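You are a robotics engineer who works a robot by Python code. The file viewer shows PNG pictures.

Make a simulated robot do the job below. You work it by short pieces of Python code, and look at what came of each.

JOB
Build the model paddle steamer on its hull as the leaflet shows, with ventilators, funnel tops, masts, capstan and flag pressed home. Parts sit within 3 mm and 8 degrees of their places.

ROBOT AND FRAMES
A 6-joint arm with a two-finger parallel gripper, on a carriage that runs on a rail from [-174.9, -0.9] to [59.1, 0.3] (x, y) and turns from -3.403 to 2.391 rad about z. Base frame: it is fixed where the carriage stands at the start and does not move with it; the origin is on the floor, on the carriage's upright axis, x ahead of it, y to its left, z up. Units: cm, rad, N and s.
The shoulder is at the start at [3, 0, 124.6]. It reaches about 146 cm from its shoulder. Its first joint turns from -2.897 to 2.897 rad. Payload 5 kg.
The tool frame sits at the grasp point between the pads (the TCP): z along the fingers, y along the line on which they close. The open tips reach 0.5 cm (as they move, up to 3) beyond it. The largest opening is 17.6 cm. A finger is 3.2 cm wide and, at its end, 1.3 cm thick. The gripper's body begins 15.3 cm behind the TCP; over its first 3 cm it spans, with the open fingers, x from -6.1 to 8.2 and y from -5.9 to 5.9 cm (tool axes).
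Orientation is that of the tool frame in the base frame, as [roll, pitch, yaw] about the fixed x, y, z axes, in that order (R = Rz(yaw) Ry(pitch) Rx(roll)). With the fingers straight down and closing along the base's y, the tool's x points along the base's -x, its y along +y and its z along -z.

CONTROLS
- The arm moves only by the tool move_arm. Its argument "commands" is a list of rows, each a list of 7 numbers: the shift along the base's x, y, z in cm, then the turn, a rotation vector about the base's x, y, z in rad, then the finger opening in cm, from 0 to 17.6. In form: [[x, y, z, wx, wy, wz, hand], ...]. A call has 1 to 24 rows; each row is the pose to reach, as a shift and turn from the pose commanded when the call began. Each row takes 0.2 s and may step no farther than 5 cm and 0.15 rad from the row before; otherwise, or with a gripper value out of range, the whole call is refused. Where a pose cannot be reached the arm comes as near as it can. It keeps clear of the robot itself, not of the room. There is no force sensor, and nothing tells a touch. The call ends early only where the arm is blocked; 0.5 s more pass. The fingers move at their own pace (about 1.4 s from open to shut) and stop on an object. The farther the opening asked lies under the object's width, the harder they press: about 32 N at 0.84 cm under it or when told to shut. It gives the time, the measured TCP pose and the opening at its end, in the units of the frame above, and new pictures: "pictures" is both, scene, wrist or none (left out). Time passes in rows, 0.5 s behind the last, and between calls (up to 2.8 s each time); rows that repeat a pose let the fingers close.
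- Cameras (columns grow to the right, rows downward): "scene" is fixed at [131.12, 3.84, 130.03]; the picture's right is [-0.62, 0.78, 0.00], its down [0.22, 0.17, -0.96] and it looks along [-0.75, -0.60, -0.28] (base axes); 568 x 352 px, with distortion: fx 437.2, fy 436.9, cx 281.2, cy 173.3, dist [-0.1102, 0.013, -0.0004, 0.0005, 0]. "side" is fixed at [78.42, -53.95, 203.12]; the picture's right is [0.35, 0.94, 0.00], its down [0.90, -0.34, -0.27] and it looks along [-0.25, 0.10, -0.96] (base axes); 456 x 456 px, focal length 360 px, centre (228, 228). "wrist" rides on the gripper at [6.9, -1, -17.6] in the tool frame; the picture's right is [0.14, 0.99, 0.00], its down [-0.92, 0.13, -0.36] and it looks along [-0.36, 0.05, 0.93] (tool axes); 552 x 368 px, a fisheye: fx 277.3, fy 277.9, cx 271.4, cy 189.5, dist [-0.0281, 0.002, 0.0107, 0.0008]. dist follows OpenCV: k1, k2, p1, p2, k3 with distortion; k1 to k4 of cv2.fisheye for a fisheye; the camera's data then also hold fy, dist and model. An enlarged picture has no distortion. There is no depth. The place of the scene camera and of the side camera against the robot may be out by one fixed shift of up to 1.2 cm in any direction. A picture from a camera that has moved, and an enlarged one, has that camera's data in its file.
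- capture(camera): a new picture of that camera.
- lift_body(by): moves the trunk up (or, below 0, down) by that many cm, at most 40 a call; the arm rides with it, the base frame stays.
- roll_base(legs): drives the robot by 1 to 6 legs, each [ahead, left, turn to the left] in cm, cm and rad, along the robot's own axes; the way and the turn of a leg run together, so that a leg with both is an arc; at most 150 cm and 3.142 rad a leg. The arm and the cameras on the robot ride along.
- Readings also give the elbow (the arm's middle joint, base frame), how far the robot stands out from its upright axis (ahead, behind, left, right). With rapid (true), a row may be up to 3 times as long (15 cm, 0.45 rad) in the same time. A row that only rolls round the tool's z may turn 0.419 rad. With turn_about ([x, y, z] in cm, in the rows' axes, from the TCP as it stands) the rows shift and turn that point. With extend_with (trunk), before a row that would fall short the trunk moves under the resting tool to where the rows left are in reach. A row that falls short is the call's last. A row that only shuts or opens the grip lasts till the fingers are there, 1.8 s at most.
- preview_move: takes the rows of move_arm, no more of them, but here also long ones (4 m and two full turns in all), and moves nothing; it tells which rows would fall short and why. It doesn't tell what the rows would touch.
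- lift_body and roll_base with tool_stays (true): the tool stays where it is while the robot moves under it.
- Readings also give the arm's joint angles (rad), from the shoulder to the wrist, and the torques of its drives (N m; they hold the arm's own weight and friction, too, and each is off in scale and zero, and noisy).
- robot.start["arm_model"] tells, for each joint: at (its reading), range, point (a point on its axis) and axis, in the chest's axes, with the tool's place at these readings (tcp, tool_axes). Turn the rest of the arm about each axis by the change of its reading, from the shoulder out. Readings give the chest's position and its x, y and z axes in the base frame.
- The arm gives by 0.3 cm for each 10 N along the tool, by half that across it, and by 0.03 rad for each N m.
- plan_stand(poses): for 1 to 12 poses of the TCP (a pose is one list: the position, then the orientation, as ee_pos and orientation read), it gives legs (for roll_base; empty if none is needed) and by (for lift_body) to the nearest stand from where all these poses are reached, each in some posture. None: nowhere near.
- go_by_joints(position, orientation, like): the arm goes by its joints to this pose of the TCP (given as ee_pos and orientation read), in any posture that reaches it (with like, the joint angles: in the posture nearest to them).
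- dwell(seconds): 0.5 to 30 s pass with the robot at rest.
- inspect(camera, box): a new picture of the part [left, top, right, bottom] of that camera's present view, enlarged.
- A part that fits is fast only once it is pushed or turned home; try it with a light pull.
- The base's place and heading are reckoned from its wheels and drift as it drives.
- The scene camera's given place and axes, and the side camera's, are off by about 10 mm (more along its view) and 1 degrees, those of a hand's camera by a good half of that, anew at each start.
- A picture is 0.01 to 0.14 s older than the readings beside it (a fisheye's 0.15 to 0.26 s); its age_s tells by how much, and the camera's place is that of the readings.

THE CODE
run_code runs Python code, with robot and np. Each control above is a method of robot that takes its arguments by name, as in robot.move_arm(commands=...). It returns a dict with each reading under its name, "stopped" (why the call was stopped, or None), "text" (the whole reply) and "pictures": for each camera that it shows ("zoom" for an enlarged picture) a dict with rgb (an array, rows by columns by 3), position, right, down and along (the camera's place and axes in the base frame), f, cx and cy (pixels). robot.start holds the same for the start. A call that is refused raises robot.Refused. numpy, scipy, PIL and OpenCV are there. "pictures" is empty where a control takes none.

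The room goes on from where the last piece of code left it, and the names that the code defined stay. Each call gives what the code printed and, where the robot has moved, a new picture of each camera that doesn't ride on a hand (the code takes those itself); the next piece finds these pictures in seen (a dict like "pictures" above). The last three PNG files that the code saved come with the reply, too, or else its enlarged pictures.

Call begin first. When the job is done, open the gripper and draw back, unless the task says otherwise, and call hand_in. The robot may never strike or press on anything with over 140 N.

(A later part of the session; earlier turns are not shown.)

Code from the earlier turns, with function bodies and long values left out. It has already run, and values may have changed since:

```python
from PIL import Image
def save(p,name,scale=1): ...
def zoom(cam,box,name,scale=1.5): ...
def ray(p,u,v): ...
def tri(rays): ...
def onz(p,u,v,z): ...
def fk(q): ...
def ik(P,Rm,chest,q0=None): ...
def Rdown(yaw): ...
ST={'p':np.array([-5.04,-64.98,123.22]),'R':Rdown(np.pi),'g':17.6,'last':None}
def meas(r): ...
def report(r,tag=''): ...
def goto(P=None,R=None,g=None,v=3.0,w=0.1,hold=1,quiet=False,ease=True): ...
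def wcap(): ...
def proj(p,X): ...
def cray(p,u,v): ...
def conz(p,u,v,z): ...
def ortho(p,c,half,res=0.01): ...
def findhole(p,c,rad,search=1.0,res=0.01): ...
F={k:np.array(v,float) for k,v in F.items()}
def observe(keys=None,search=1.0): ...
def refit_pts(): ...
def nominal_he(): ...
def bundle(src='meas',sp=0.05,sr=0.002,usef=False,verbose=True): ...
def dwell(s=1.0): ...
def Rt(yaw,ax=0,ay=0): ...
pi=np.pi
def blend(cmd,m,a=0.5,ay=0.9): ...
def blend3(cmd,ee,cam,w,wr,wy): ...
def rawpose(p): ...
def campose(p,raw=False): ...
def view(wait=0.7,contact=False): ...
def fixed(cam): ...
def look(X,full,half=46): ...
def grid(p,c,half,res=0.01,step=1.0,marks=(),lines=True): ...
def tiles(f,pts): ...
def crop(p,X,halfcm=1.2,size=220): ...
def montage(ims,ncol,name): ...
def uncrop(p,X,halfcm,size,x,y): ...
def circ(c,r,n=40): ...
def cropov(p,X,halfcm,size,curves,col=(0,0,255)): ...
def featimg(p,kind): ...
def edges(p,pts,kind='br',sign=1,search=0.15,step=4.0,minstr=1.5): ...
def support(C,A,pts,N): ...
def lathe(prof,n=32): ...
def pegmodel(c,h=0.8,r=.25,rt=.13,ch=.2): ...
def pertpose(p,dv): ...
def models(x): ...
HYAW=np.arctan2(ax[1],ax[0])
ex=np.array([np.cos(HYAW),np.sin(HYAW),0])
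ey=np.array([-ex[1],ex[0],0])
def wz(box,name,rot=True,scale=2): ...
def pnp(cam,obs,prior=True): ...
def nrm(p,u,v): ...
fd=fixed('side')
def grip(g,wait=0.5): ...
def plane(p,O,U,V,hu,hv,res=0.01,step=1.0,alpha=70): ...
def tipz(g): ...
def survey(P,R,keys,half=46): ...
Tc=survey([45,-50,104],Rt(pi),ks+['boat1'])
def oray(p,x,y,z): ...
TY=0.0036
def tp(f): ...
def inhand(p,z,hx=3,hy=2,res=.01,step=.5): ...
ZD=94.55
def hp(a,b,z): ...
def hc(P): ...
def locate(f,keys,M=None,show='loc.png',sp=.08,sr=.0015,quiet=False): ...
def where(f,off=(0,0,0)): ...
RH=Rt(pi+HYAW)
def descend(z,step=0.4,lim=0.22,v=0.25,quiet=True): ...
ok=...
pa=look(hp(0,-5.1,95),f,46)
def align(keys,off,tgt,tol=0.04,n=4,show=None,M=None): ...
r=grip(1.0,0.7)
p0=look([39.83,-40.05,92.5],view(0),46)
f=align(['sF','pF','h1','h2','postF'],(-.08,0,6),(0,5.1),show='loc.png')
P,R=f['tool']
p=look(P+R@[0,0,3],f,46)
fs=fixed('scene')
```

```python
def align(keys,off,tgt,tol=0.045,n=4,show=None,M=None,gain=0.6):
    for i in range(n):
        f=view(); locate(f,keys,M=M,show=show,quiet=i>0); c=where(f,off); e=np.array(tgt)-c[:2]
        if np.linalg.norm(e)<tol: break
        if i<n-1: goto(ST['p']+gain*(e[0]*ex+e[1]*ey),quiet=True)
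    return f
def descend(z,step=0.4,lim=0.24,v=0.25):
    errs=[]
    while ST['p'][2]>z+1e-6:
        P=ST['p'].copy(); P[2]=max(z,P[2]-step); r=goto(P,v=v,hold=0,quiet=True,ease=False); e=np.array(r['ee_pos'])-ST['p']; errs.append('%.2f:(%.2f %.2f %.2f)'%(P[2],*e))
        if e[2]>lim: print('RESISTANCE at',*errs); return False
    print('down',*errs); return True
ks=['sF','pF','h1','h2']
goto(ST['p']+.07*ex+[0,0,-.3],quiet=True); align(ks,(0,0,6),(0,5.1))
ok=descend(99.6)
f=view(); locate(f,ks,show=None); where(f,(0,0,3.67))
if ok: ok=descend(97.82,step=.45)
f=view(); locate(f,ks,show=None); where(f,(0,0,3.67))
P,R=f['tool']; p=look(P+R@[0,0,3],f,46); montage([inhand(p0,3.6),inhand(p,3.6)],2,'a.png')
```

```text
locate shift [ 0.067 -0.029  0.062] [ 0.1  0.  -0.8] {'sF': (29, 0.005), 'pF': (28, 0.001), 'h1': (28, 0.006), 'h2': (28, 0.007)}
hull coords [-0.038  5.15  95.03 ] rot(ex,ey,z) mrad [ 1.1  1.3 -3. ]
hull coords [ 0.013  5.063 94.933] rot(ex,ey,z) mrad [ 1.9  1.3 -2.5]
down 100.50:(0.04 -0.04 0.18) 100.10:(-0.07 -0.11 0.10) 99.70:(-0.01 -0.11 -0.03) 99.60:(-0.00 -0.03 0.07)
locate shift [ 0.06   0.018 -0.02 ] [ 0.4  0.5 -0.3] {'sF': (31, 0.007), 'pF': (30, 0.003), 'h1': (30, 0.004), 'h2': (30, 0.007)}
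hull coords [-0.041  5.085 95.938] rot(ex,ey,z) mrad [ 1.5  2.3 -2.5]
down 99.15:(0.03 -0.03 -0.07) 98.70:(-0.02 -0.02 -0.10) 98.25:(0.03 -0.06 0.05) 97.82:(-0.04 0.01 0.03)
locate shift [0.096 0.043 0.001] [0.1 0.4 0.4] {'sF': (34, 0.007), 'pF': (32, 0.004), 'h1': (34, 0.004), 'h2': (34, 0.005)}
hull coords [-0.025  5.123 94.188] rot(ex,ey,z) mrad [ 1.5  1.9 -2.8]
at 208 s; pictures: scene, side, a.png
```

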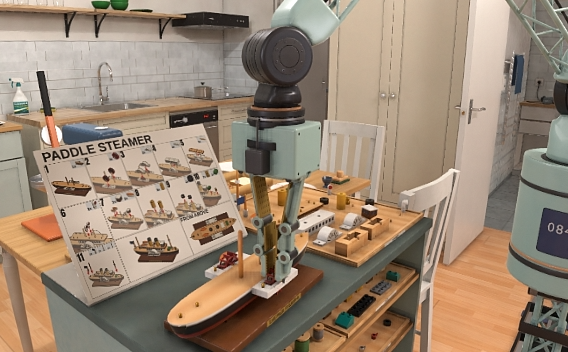

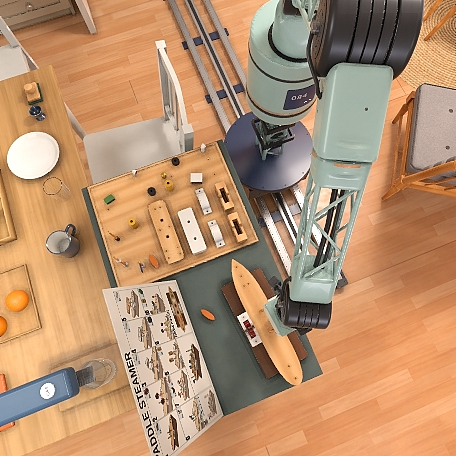

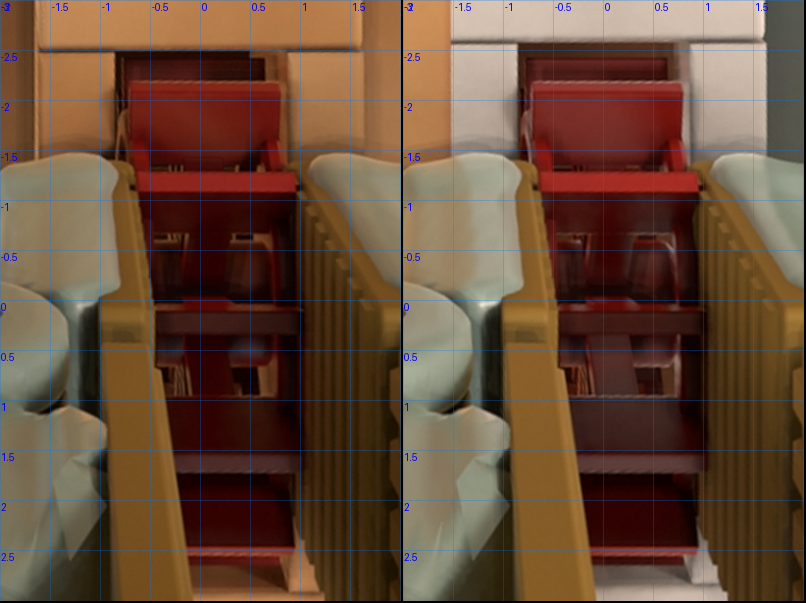

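```python
grip(2.6,.5); goto(hp(0,5.1,101),v=1); goto(hp(0,5.1,108),v=2.5); goto(hp(5,2,110),g=8)
f=view(); locate(f,['pF','sF','h1','h2'],show=None); pa=look(hp(0,-5.1,95),f,46); pb=look(hp(0,5.1,95),f,46)
c=(F['b3']+F['b4'])/2
goto([c[0],c[1],108],Rt(pi+TY),4.2); goto([c[0],c[1],95],v=2); goto([c[0],c[1],92.25],v=0.8)
f=view(); print(tp(f)); p=look(c,f,55)
montage([plane(pa,hp(0,0,ZD),ey,ex,(-7.2,-3),(-3,3),.0125,.5),plane(pb,hp(0,0,ZD),ey,ex,(3,7.2),(-3,3),.0125,.5),inhand(p,2.75,5,2.8,.0125)],3,'a.png')
fs=fixed('scene'); save(look(c+[0,0,1],fs,46),'b.png',1.5)
```

```text
t 211.4 pos [ 80.92 -38.16 101.24] err [-0.08 -0.02  0.24] rot [ 2.  2. -3.] gap 2.63 stop None
 t 212.9 pos [ 81.04 -38.14 108.11] err [0.04 0.   0.11] rot [ 3.  0. -3.] gap 2.65 stop None
 t 214.6 pos [ 86.32 -40.72 109.96] err [ 0.   -0.05 -0.04] rot [ 2.  2. -3.] gap 7.99 stop None
locate shift [0.077 0.082 0.129] [ 0.4  0.4 -0.4] {'pF': (19, 0.003), 'sF': (19, 0.002), 'h1': (23, 0.004), 'h2': (22, 0.006)}
 t 218.9 pos [ 50.4  -47.02 108.1 ] err [-0.09 -0.05  0.1 ] rot [-2. -0.  4.] gap 4.21 stop None
 t 221.0 pos [ 50.54 -46.87  95.14] err [0.05 0.1  0.14] rot [-2.  2.  4.] gap 4.21 stop None
 t 222.6 pos [ 50.64 -46.84  92.38] err [0.15 0.13 0.13] rot [1. 1. 1.] gap 4.21 stop None
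(array([ 50.568, -46.904,  92.309]), array([ 0.2, -0.3,  1.7]))
at 223 s; pictures: scene, side, a.png, b.png
```

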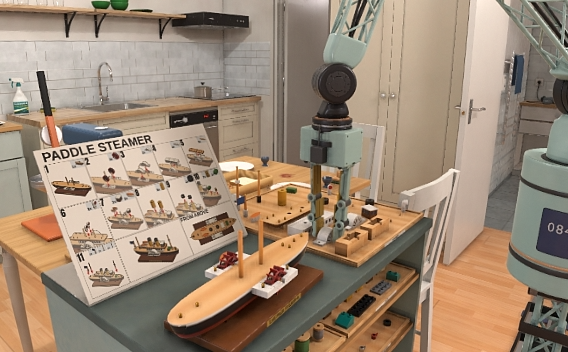

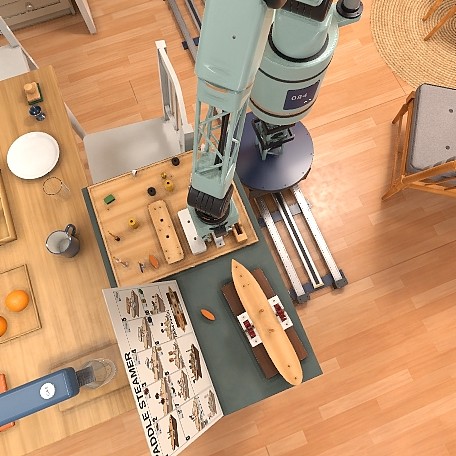

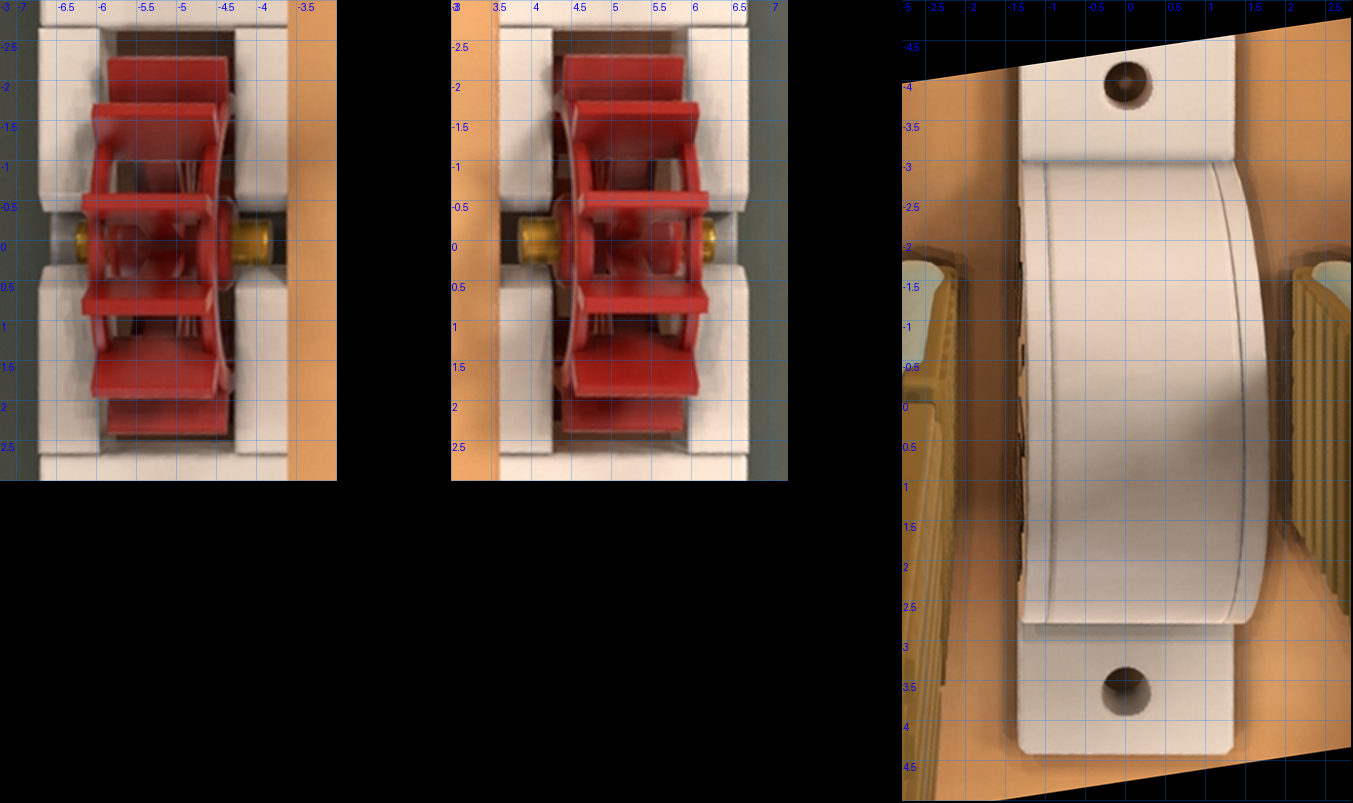

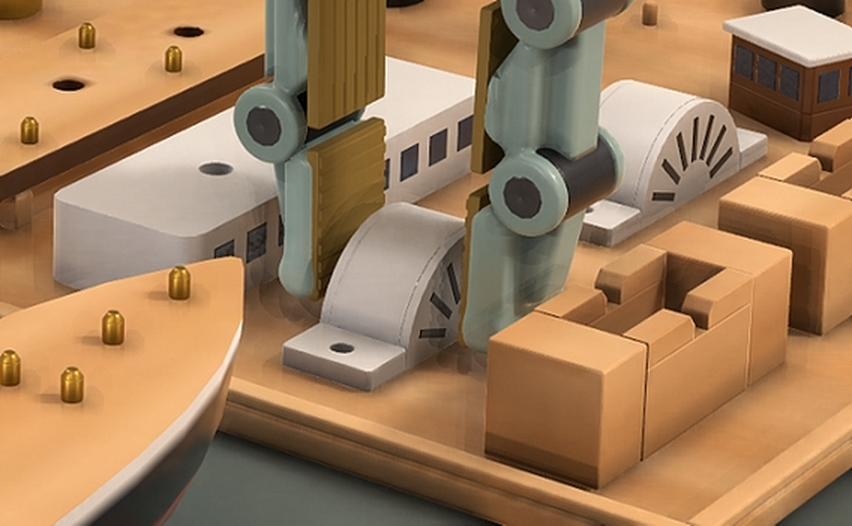

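```python
def hand_holes(f,guess,rad,search=.4):
    P,R=f['tool']; out=[]; ims=[]
    for g_ in guess:
        X=P+R@np.array(g_,float); p=look(X,f); Xh,r_,e,s,im=findhole(p,X,rad,search); o=R.T@(Xh-P); out.append(o); ims.append(im); print('hole',o.round(3),'r',round(r_,3),'e',round(e,4))
    return np.array(out),ims
grip(3.2,0); r=grip(2.25,0.7); report(r); f=view(0); zt=f['tool'][0][2]-89.47
h0,_=hand_holes(f,[(3.93,0,zt),(-3.65,0,zt)],.31)
goto(ST['p']+[0,0,2],v=.6); goto(ST['p']+[0,0,6],v=2); f=view(); h1,ims=hand_holes(f,h0,.31)
print(np.linalg.norm(h1[0]-h1[1]))
goto([55,-47,109]); goto(hp(.14,-5.1,109),RH); goto(hp(.14,-5.1,102),v=2); goto(hp(.14,-5.1,100.3),v=.7)
f=view(); h2,ims=hand_holes(f,h1,.31); off=h2.mean(0)
f=align(['sF','sA','h1','h2','postF'],off,(0,-5.1),show='loc.png')
for h in h2: where(f,h)
P,R=f['tool']; fs=fixed('scene'); save(look(P+R@[0,0,4],fs,46),'b.png',2)
```

```text
t 226.0 pos [ 50.64 -46.84  92.4 ] err [0.15 0.13 0.15] rot [ 1. -1.  1.] gap 2.73 stop None
hole [3.892 0.014 2.836] r 0.303 e 0.0037
hole [-3.72  -0.042  2.836] r 0.31 e 0.0036
 t 227.5 pos [ 50.51 -46.98  94.38] err [ 0.02 -0.01  0.13] rot [ 0. -1.  2.] gap 2.73 stop None
 t 228.9 pos [ 50.54 -47.14 100.37] err [ 0.05 -0.17  0.12] rot [ 0. -1.  2.] gap 2.73 stop None
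hole [3.901 0.008 2.836] r 0.317 e 0.0039
hole [-3.715 -0.042  2.836] r 0.309 e 0.0028
7.616288190134993
 t 231.1 pos [ 55.   -46.91 109.1 ] err [0.   0.09 0.1 ] rot [0. 1. 2.] gap 2.73 stop None
 t 234.1 pos [ 82.06 -48.27 108.91] err [-0.21 -0.01 -0.09] rot [ 0.  2. -1.] gap 2.73 stop None
 t 235.9 pos [ 82.34 -48.31 101.99] err [ 0.07 -0.05 -0.01] rot [ 0.  4. -1.] gap 2.73 stop None
 t 237.3 pos [ 82.39 -48.26 100.28] err [ 0.12  0.   -0.02] rot [ 0.  4. -1.] gap 2.73 stop None
hole [3.899 0.01  2.836] r 0.311 e 0.003
hole [-3.72  -0.033  2.836] r 0.309 e 0.0033
locate shift [-0.02   0.004 -0.013] [-0.7 -0.8 -1.2] {'sF': (27, 0.005), 'sA': (28, 0.006), 'h1': (26, 0.005), 'h2': (26, 0.005), 'postF': (158, 0.005)}
hull coords [ 0.09  -5.125 97.436] rot(ex,ey,z) mrad [-0.9  1.7 -2.1]
hull coords [ 0.038 -5.045 97.428] rot(ex,ey,z) mrad [ 0.   2.2 -1.8]
hull coords [ 0.024 -5.109 97.422] rot(ex,ey,z) mrad [ 0.2  2.1 -1.9]
hull coords [-3.785 -5.08  97.43 ] rot(ex,ey,z) mrad [ 0.2  2.1 -1.9]
hull coords [ 3.833 -5.137 97.414] rot(ex,ey,z) mrad [ 0.2  2.1 -1.9]
at 241 s; pictures: scene, side, loc.png, b.png
```

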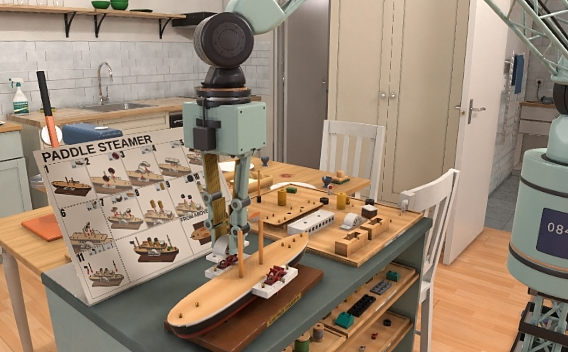

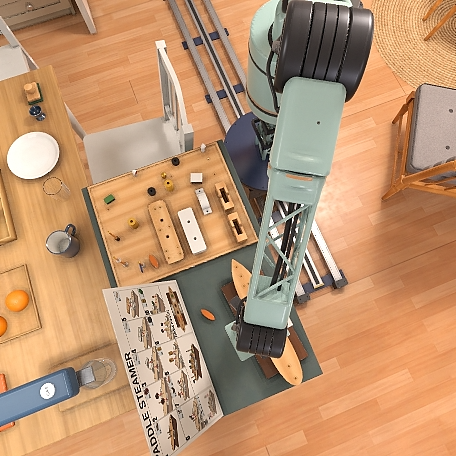

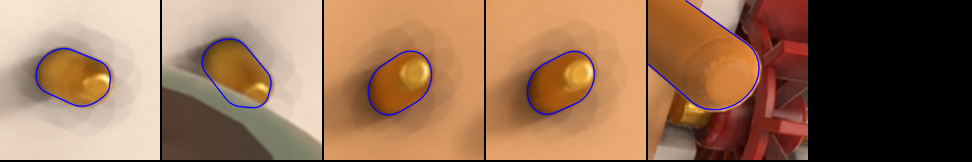

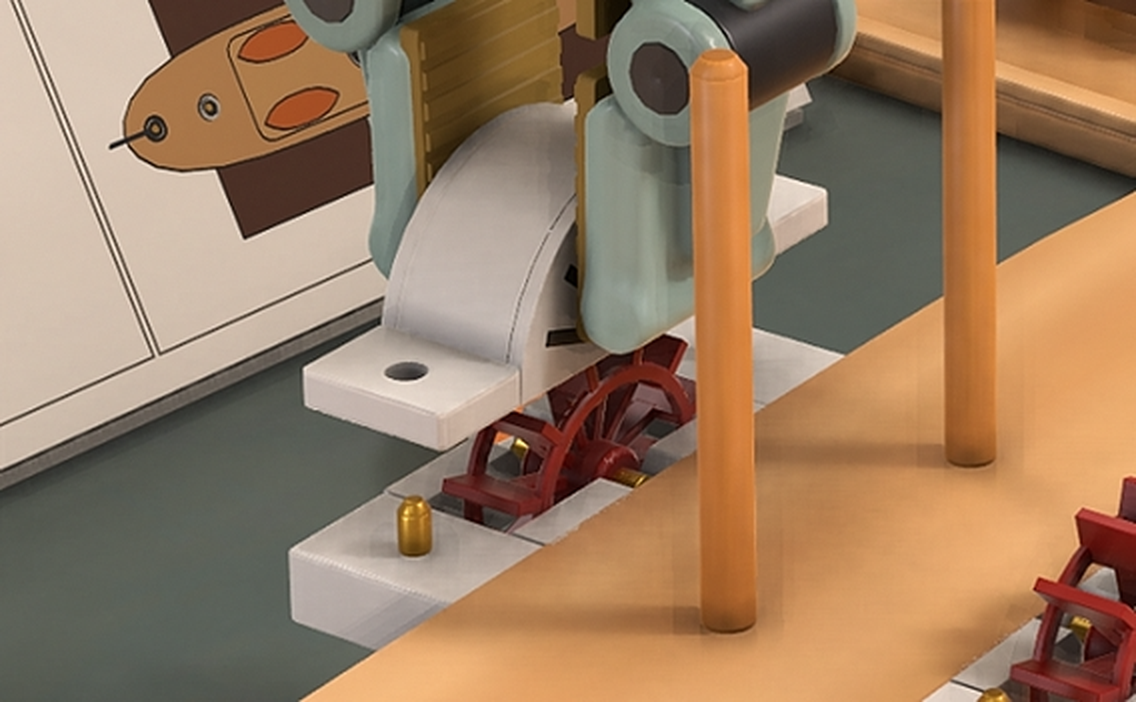

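```python
ks=['sF','h1','h2','postF']
goto(ST['p']+[0,0,-.5],Rt(pi+HYAW+.007),quiet=True); descend(99.0)
f=align(ks,off,(0,-5.1),tol=.06); [where(f,h) for h in h2]
ok=descend(98.0,step=.34)
f=view(); locate(f,ks,show=None); h3,ims=hand_holes(f,h2,.31); [where(f,h) for h in h3]
montage(ims,2,'a.png'); P,R=f['tool']; fs=fixed('scene'); save(look(P+R@[0,0,3],fs,46),'b.png',2)
```

```text
down 99.40:(0.02 0.03 0.01) 99.00:(0.03 0.11 0.01)
locate shift [ 0.051 -0.001  0.009] [ 0.1  1.2 -0.4] {'sF': (29, 0.004), 'h1': (28, 0.007), 'h2': (27, 0.006), 'postF': (150, 0.004)}
hull coords [ 0.025 -5.108 96.196] rot(ex,ey,z) mrad [-0.1  2.   6.9]
hull coords [-3.784 -5.113 96.204] rot(ex,ey,z) mrad [-0.1  2.   6.9]
hull coords [ 3.834 -5.103 96.188] rot(ex,ey,z) mrad [-0.1  2.   6.9]
down 98.66:(-0.07 -0.06 -0.08) 98.32:(-0.07 -0.02 0.05) 98.00:(-0.01 0.05 0.10)
locate shift [0.026 0.001 0.01 ] [ 0.4  1.5 -0.8] {'sF': (30, 0.004), 'h1': (29, 0.007), 'h2': (28, 0.007), 'postF': (136, 0.005)}
hole [ 3.897 -0.001  2.836] r 0.317 e 0.003
hole [-3.712 -0.034  2.836] r 0.316 e 0.0025
hull coords [-3.817 -5.127 95.23 ] rot(ex,ey,z) mrad [0.2 1.8 6.6]
hull coords [ 3.792 -5.109 95.217] rot(ex,ey,z) mrad [0.2 1.8 6.6]
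at 247 s; pictures: scene, side, a.png, b.png
```

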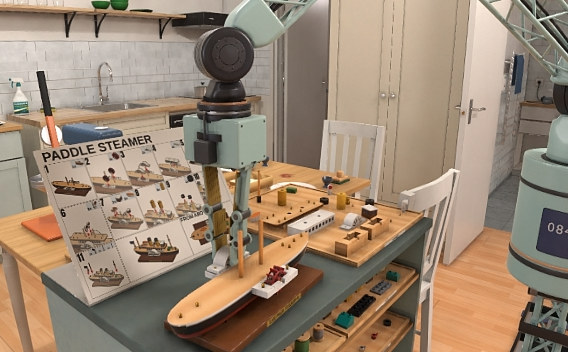

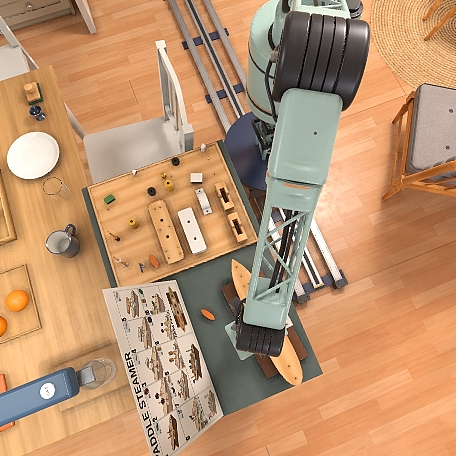

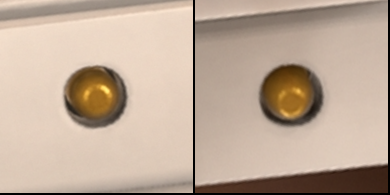

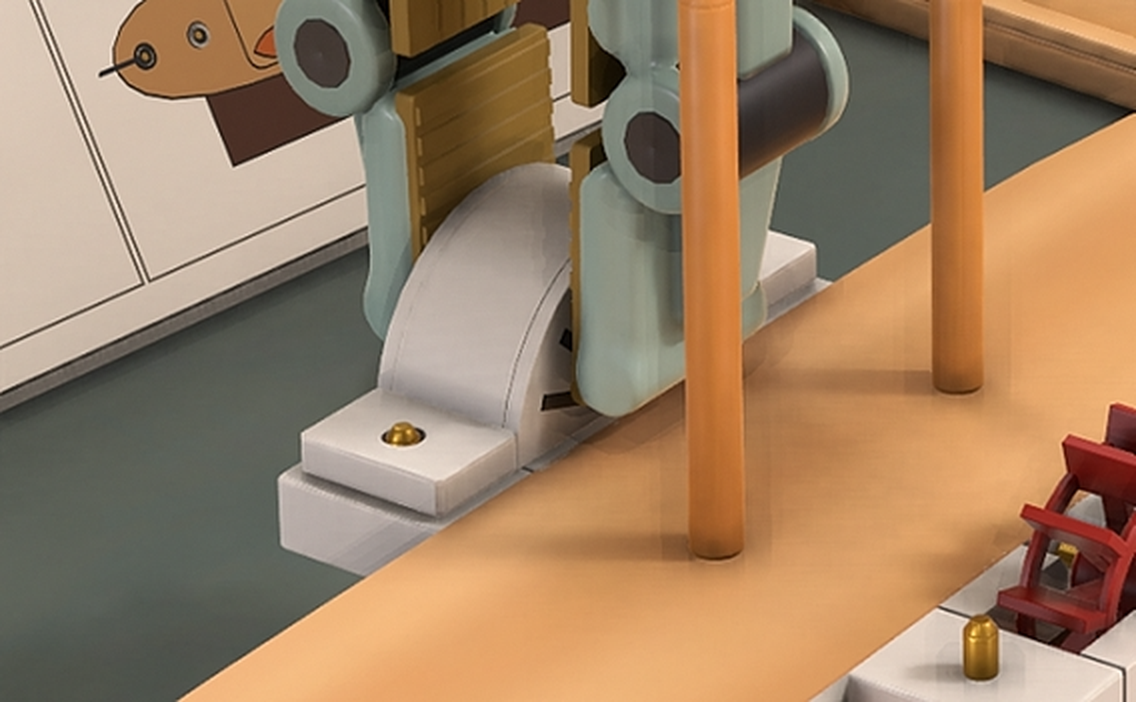

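```python
goto(ST['p']+[0,0,-.08],quiet=True); grip(3.6,.5); goto(ST['p']+[0,0,4],v=1); goto(hp(0,-5.1,109),v=2.5)
c=(F['b1']+F['b2'])/2
goto([c[0],c[1],108],Rt(pi+TY),4.2); goto([c[0],c[1],95],v=2); goto([c[0],c[1],92.25],v=0.8)
f=view(); zt=f['tool'][0][2]-89.47; h0,_=hand_holes(f,[(3.8,0,zt),(-3.8,0,zt)],.31)
assert abs(h0.mean(0)[:2]).max()<.3
grip(3.2,0); r=grip(2.25,0.7); report(r); f=view(0); zt=f['tool'][0][2]-89.47; h0[:,2]=zt
h0,_=hand_holes(f,h0,.31)
goto(ST['p']+[0,0,2],v=.6); goto(ST['p']+[0,0,8],v=2); goto([50,-44,109]); goto(hp(0,5.1,109),Rt(pi+HYAW+.006)); goto(hp(0,5.1,102),v=2); goto(hp(0,5.1,100.3),v=.7)
f=view(); h2,ims=hand_holes(f,h0,.31); off=h2.mean(0)
ks=['h1','h2','postF','fm']
f=align(ks,off,(0,5.1),show='loc.png')
for h in h2: where(f,h)
```

```text
t 250.3 pos [ 82.38 -48.33 102.13] err [ 0.18 -0.04  0.21] rot [-1. -1.  1.] gap 3.62 stop None
 t 251.7 pos [ 82.01 -48.34 109.08] err [-0.12 -0.06  0.08] rot [-1. -1.  1.] gap 3.62 stop None
 t 255.5 pos [ 38.45 -46.98 108.03] err [-0.04  0.03  0.03] rot [-6. -5.  3.] gap 4.23 stop None
 t 257.8 pos [ 38.39 -46.87  95.03] err [-0.1   0.14  0.03] rot [-4. -1.  2.] gap 4.23 stop None
 t 259.4 pos [ 38.6  -47.08  92.11] err [ 0.11 -0.07 -0.14] rot [-4. -1.  2.] gap 4.23 stop None
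hole [3.816 0.002 2.742] r 0.305 e 0.003
hole [-3.803 -0.03   2.743] r 0.309 e 0.003
 t 262.3 pos [ 38.58 -47.06  92.14] err [ 0.09 -0.05 -0.11] rot [-4. -1.  2.] gap 2.74 stop None
hole [ 3.821 -0.002  2.739] r 0.303 e 0.0039
hole [-3.802 -0.028  2.739] r 0.309 e 0.0031
 t 263.8 pos [ 38.5  -46.97  94.29] err [0.01 0.04 0.04] rot [-4. -1.  2.] gap 2.74 stop None
 t 265.5 pos [ 38.57 -46.94 102.22] err [ 0.08  0.07 -0.03] rot [1. 4. 3.] gap 2.74 stop None
 t 267.3 pos [ 50.04 -43.88 109.01] err [0.04 0.12 0.01] rot [1. 2. 1.] gap 2.74 stop None
 t 270.6 pos [ 80.88 -38.05 109.04] err [-0.12  0.09  0.04] rot [-1. -1. -1.] gap 2.74 stop None
 t 272.0 pos [ 80.99 -38.15 102.03] err [-0.01 -0.01  0.03] rot [-0. -1. -1.] gap 2.74 stop None
 t 273.5 pos [ 81.08 -38.06 100.38] err [0.08 0.08 0.08] rot [-0. -1. -1.] gap 2.74 stop None
hole [3.826 0.002 2.739] r 0.311 e 0.0025
hole [-3.802 -0.025  2.739] r 0.31 e 0.003
locate shift [ 0.048 -0.032  0.018] [ 1.3 -0.3  0.1] {'h1': (29, 0.005), 'h2': (29, 0.007), 'postF': (145, 0.007)}
hull coords [ 0.026  5.105 97.591] rot(ex,ey,z) mrad [ 1.3 -0.1  4. ]
hull coords [-3.788  5.104 97.59 ] rot(ex,ey,z) mrad [ 1.3 -0.1  4. ]
hull coords [ 3.84   5.107 97.591] rot(ex,ey,z) mrad [ 1.3 -0.1  4. ]
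at 275 s; pictures: scene, side, loc.png
```

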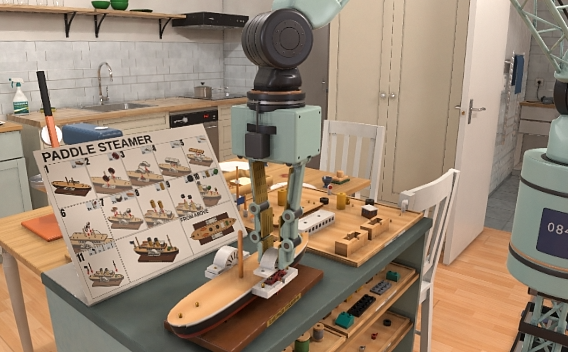

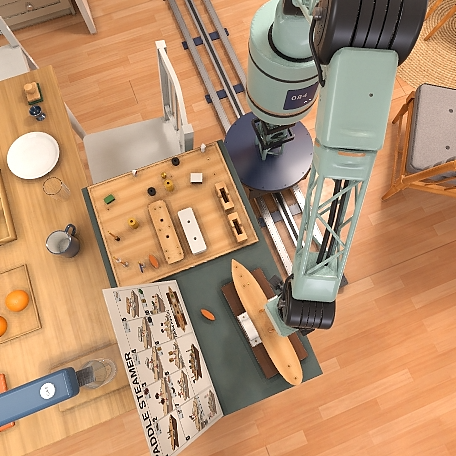

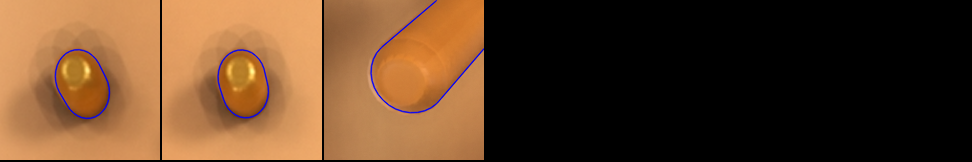

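```python
descend(98.95,step=.45); f=align(ks,off,(0,5.1),tol=.06)
ok=descend(97.87,step=.36)
f=view(); locate(f,ks,show=None); h3,ims=hand_holes(f,h2,.31); [where(f,h) for h in h3]
montage(ims,2,'a.png'); P,R=f['tool']; fs=fixed('scene'); save(look(P+R@[0,0,3],fs,46),'b.png',2)
montage([grid(Tc['sal0'],[42,-54,91.29],(4,3.2),.0125,.5),grid(Tc['sal1'],[52,-54,91.29],(4,3.2),.0125,.5)],2,'c.png')
```

```text
down 99.85:(0.08 -0.03 -0.03) 99.40:(-0.04 -0.13 0.16) 98.95:(0.12 0.02 0.06)
locate shift [0.03  0.027 0.086] [ 1.3  0.2 -0.3] {'h1': (31, 0.005), 'h2': (32, 0.006), 'postF': (160, 0.007)}
hull coords [ 0.036  5.111 96.329] rot(ex,ey,z) mrad [ 1.7 -0.   4.8]
down 98.59:(0.01 0.00 0.07) 98.23:(0.06 -0.13 0.01) 97.87:(0.05 0.00 0.10)
locate shift [0.072 0.038 0.02 ] [-0.3  0.8 -0.6] {'h1': (34, 0.005), 'h2': (34, 0.008), 'postF': (160, 0.006)}
hole [ 3.824 -0.01   2.739] r 0.321 e 0.0029
hole [-3.796 -0.028  2.739] r 0.318 e 0.0025
hull coords [-3.761  5.106 95.186] rot(ex,ey,z) mrad [0.2 0.7 4. ]
hull coords [ 3.859  5.118 95.18 ] rot(ex,ey,z) mrad [0.2 0.7 4. ]
at 281 s; pictures: scene, side, a.png, b.png, c.png
```

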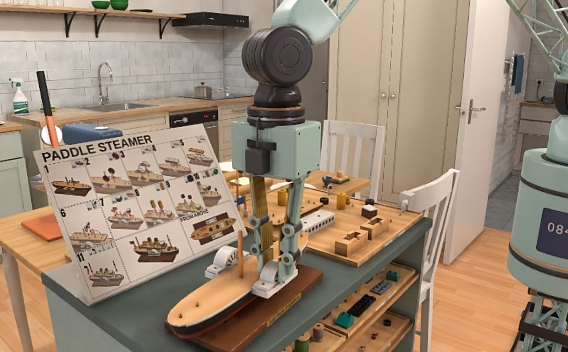

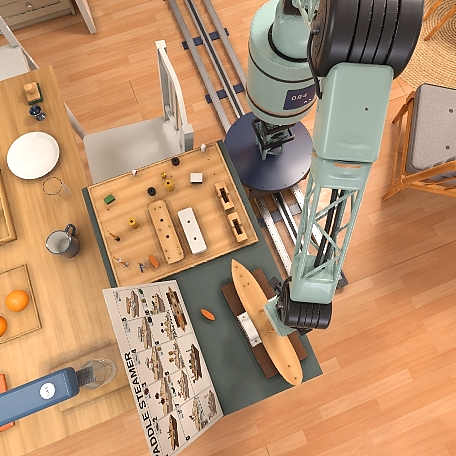

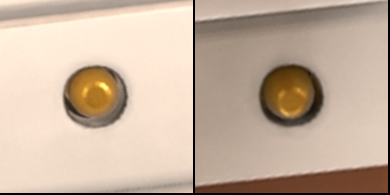

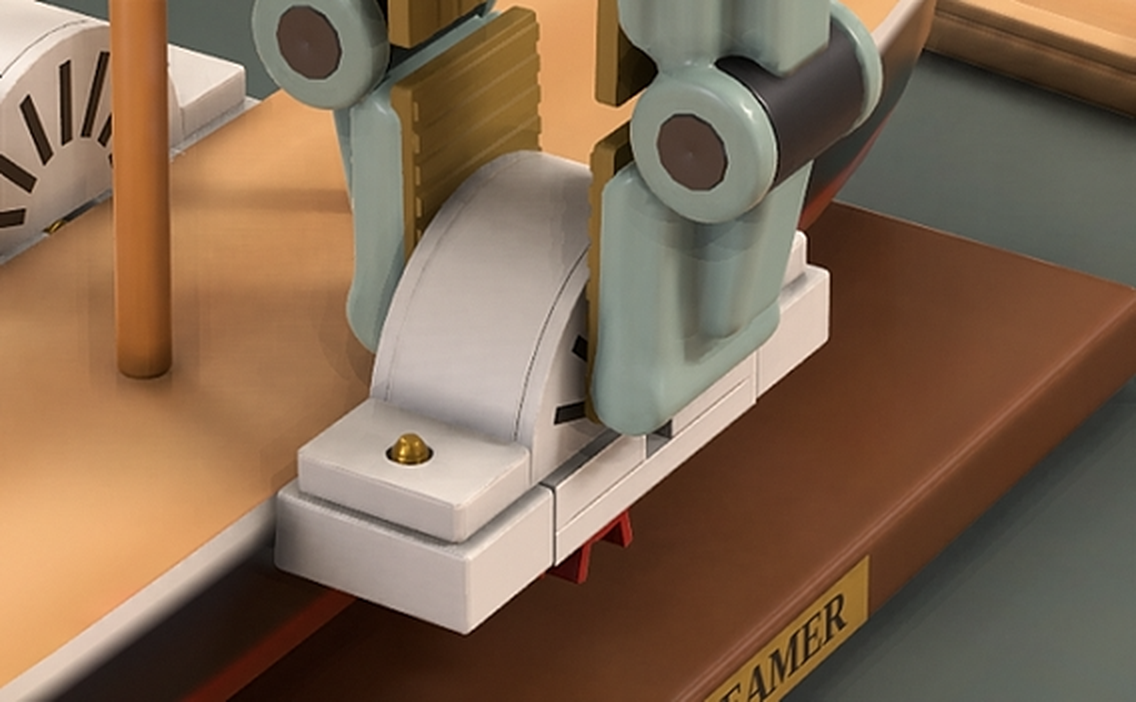

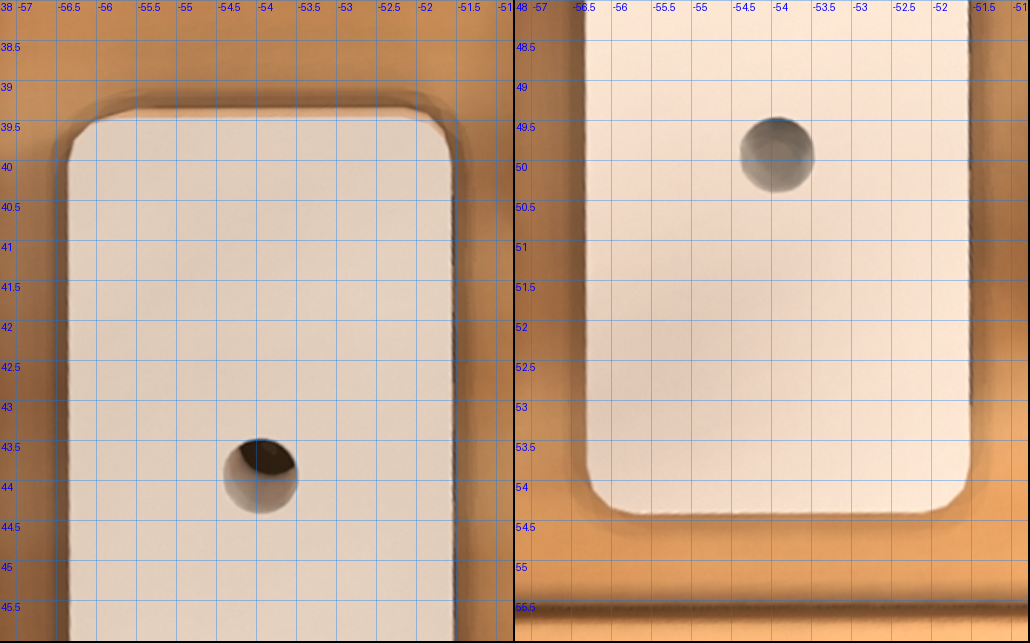

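```python
grip(3.6,.5); goto(ST['p']+[0,0,4],v=1); goto(hp(0,5.1,109),v=2.5)
c=(F['s1']+F['s2'])/2+np.array([5.1,5.1*TY,0])
goto([c[0],c[1],108],Rt(pi+TY),6.0); goto([c[0],c[1],95.5],v=2); goto([c[0],c[1],92.75],v=0.8)
f=view(); zt=f['tool'][0][2]-91.285; h0,_=hand_holes(f,[(8.1,0,zt),(2.1,0,zt)],.47)
assert abs(h0.mean(0)[1])<.25
grip(5.2,0); r=grip(4.1,0.7); report(r); f=view(0); zt=f['tool'][0][2]-91.285; h0[:,2]=zt
h0,_=hand_holes(f,h0,.47)
goto(ST['p']+[0,0,1.5],v=.5); f=view(); h1,_=hand_holes(f,h0,.47); print(np.linalg.norm(h1[0]-h1[1]))
fs=fixed('scene'); save(look(c+[-4,0,1],fs,70),'b.png',2)
```

```text
t 283.5 pos [ 81.   -38.19 101.85] err [-0.   -0.05 -0.02] rot [-1. -3. -1.] gap 3.64 stop None
 t 284.9 pos [ 80.97 -38.02 109.01] err [-0.03  0.12  0.01] rot [-1. -3. -1.] gap 3.64 stop None
 t 287.9 pos [ 51.9  -53.91 107.98] err [-0.21  0.06 -0.02] rot [ 5. -8.  4.] gap 6.01 stop None
 t 290.3 pos [ 52.06 -54.01  95.56] err [-0.05 -0.04  0.06] rot [ 2. -3.  5.] gap 6.01 stop None
 t 292.0 pos [ 52.24 -53.93  92.73] err [ 0.13  0.04 -0.02] rot [ 2. -3.  5.] gap 6.01 stop None
hole [ 8.634 -0.446  1.443] r 0.425 e 0.0705
hole [2.326 0.532 1.445] r 0.425 e 0.0851
 t 295.1 pos [ 52.24 -53.93  92.74] err [ 0.13  0.04 -0.01] rot [ 2. -2. -3.] gap 4.12 stop None
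hole [ 8.607 -0.986  1.448] r 0.416 e 0.0585
hole [1.671 1.047 1.45 ] r 0.502 e 0.0371
 t 296.4 pos [ 52.17 -53.79  94.27] err [0.06 0.18 0.02] rot [ 0. -2. -3.] gap 4.12 stop None
hole [ 8.599 -0.672  1.449] r 0.446 e 0.0889
hole [1.403 0.952 1.45 ] r 0.445 e 0.0587
7.377591987993269
at 297 s; pictures: scene, side, b.png
```

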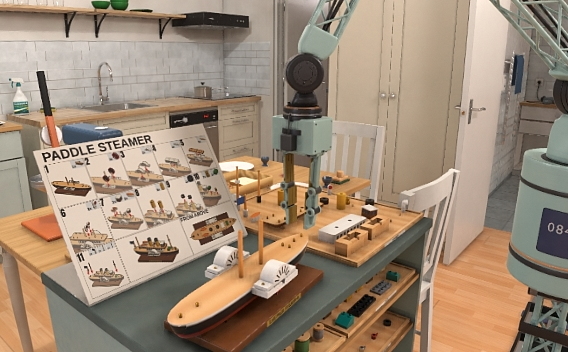

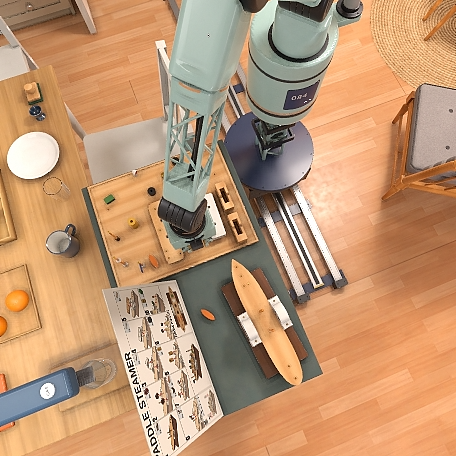

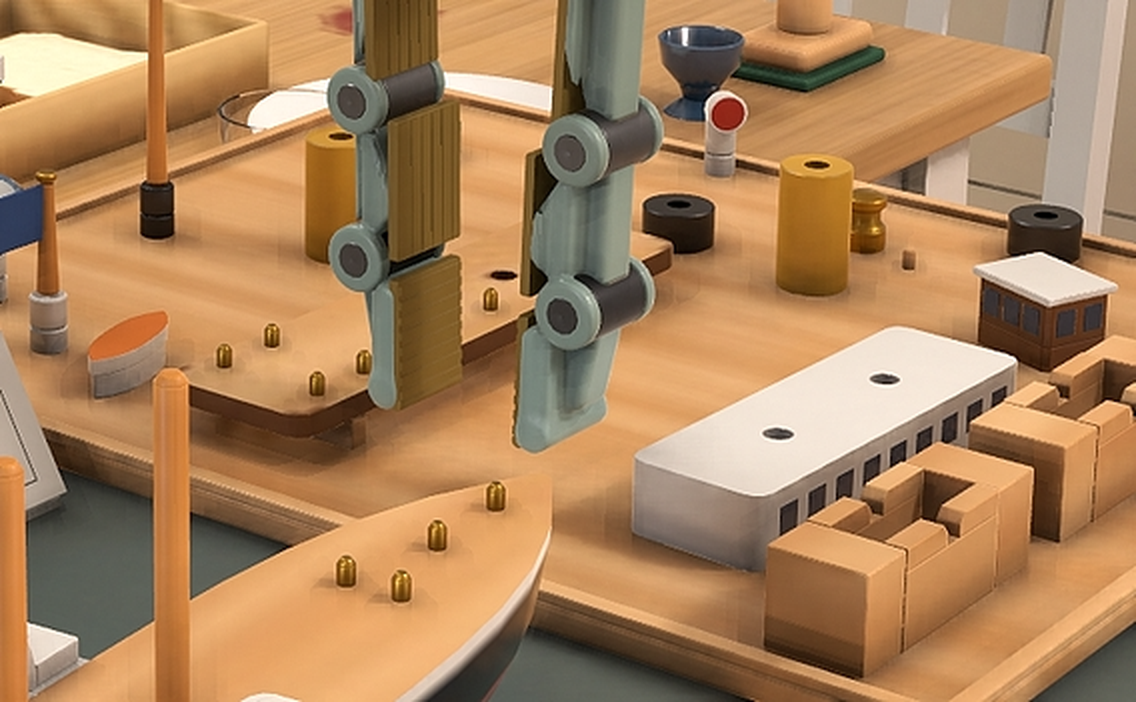

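```python
import os,glob
fl=sorted(glob.glob('*_wrist.png'),key=os.path.getmtime); print(fl[-6:])
montage([np.asarray(Image.open(x).convert('RGB')) for x in fl[-4:]],2,'a.png')
goto([52,-54,104],v=2); goto([52,-48,108],g=12); f=view(); save(f,'b.png',2)
fd=fixed('side'); p=look([38,-60,89],fd,95); grid(p,[38,-60,89],(26,26),0.05,5).save('c.png')
```

```text
[]
Traceback (most recent call last):
  File "code47", line 3, in <module>
    montage([np.asarray(Image.open(x).convert('RGB')) for x in fl[-4:]],2,'a.png')
    ~~~~~~~^^^^^^^^^^^^^^^^^^^^^^^^^^^^^^^^^^^^^^^^^^^^^^^^^^^^^^^^^^^^^^^^^^^^^^^
  File "code21", line 15, in montage
    ims=[np.asarray(i) for i in ims]; h=max(i.shape[0] for i in ims); w=max(i.shape[1] for i in ims)
                                        ~~~^^^^^^^^^^^^^^^^^^^^^^^^^
ValueError: max() iterable argument is empty
at 297 s; pictures: none, as the robot has not moved
```

```python
goto([52,-54,104],v=2); goto([56,-44,110],g=12); f=view(); save(f,'b.png',2)
goto([70,-35,114]); 
fd=fixed('side'); p=look([38,-60,89],fd,95); grid(p,[38,-60,89],(26,26),0.045,5).save('c.png')
```

```text
t 298.9 pos [ 52.13 -54.05 104.15] err [ 0.13 -0.05  0.15] rot [ 0. -3. -3.] gap 4.12 stop None
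 t 301.1 pos [ 56.21 -44.06 110.  ] err [ 0.21 -0.06  0.  ] rot [ 4.  1. -4.] gap 11.96 stop None
 t 304.0 pos [ 70.12 -35.   113.85] err [ 0.12  0.   -0.15] rot [ 2.  3. -4.] gap 11.96 stop None
at 304 s; pictures: scene, side, b.png, c.png
```

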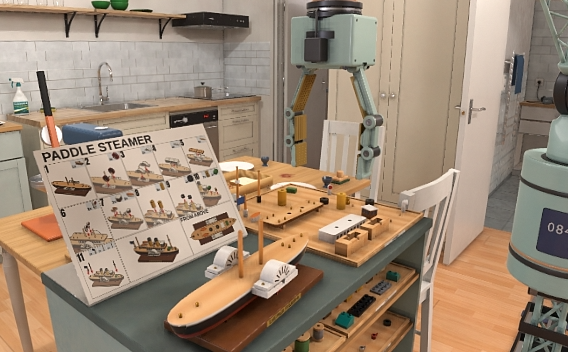

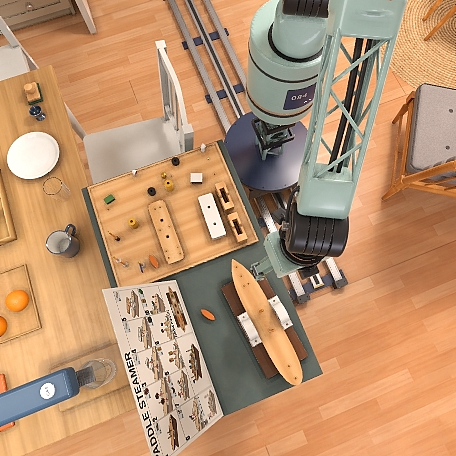

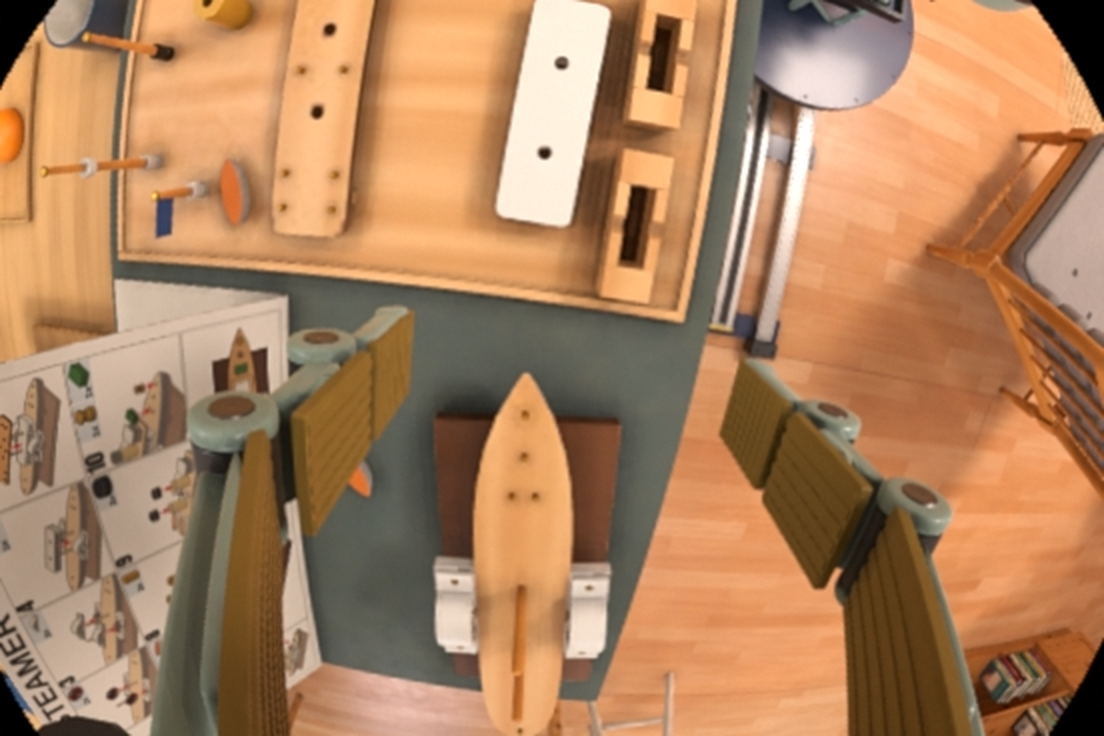

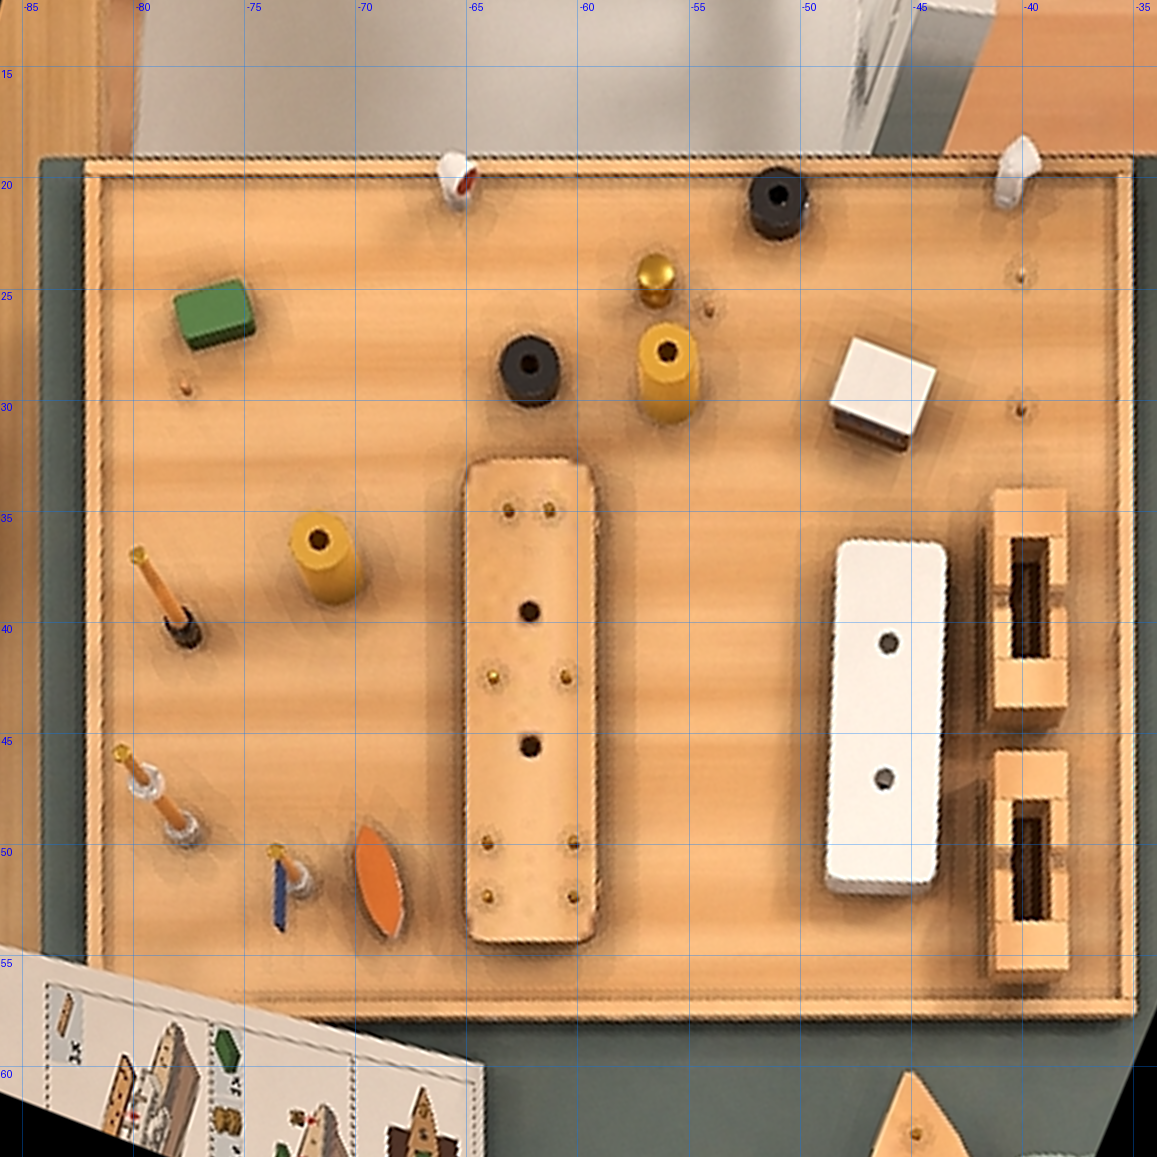

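```python
def world_holes(f,guess,rad,search=.8,emax=.012):
    out=[]
    for X in guess:
        X=np.array(X,float); p=look(X,f); Xh,r_,e,s,im=findhole(p,X,rad,search); print('hole',Xh.round(3),'r',round(r_,3),'e',round(e,4)); assert e<emax,'hole not found'; out.append(Xh)
    return np.array(out)
def hand_holes(f,guess,rad,search=.4,emax=.012):
    P,R=f['tool']; out=[]; ims=[]
    for g_ in guess:
        X=P+R@np.array(g_,float); p=look(X,f); Xh,r_,e,s,im=findhole(p,X,rad,search); o=R.T@(Xh-P); out.append(o); ims.append(im); print('hole',o.round(3),'r',round(r_,3),'e',round(e,4)); assert e<emax,'hole not found'
    return np.array(out),ims
goto([55,-44,110],g=5.5); goto([49.8,-46.3,99],Rt(pi-.035),v=2)
f=view(); H=world_holes(f,[(41.7,-46.0,91.285),(47.7,-46.2,91.285)],.47,1.0)
d=H[1]-H[0]; yaw=np.arctan2(d[1],d[0]); print(yaw,np.linalg.norm(d))
grid(look([49.8,-44,91.3],f),[49.8,-43.5,91.6],(3,3),.01,.5).save('a.png')
```

```text
t 306.0 pos [ 54.84 -43.97 110.06] err [-0.16  0.03  0.06] rot [ 7. -1. -3.] gap 5.5 stop None
 t 308.4 pos [ 49.79 -46.39  98.96] err [-0.01 -0.09 -0.04] rot [-4. -2. -2.] gap 5.5 stop None
hole [ 41.674 -46.162  91.285] r 0.466 e 0.0036
hole [ 47.675 -46.387  91.285] r 0.466 e 0.0022
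-0.03755343445093645 6.00469369249603
at 309 s; pictures: scene, side, a.png
```

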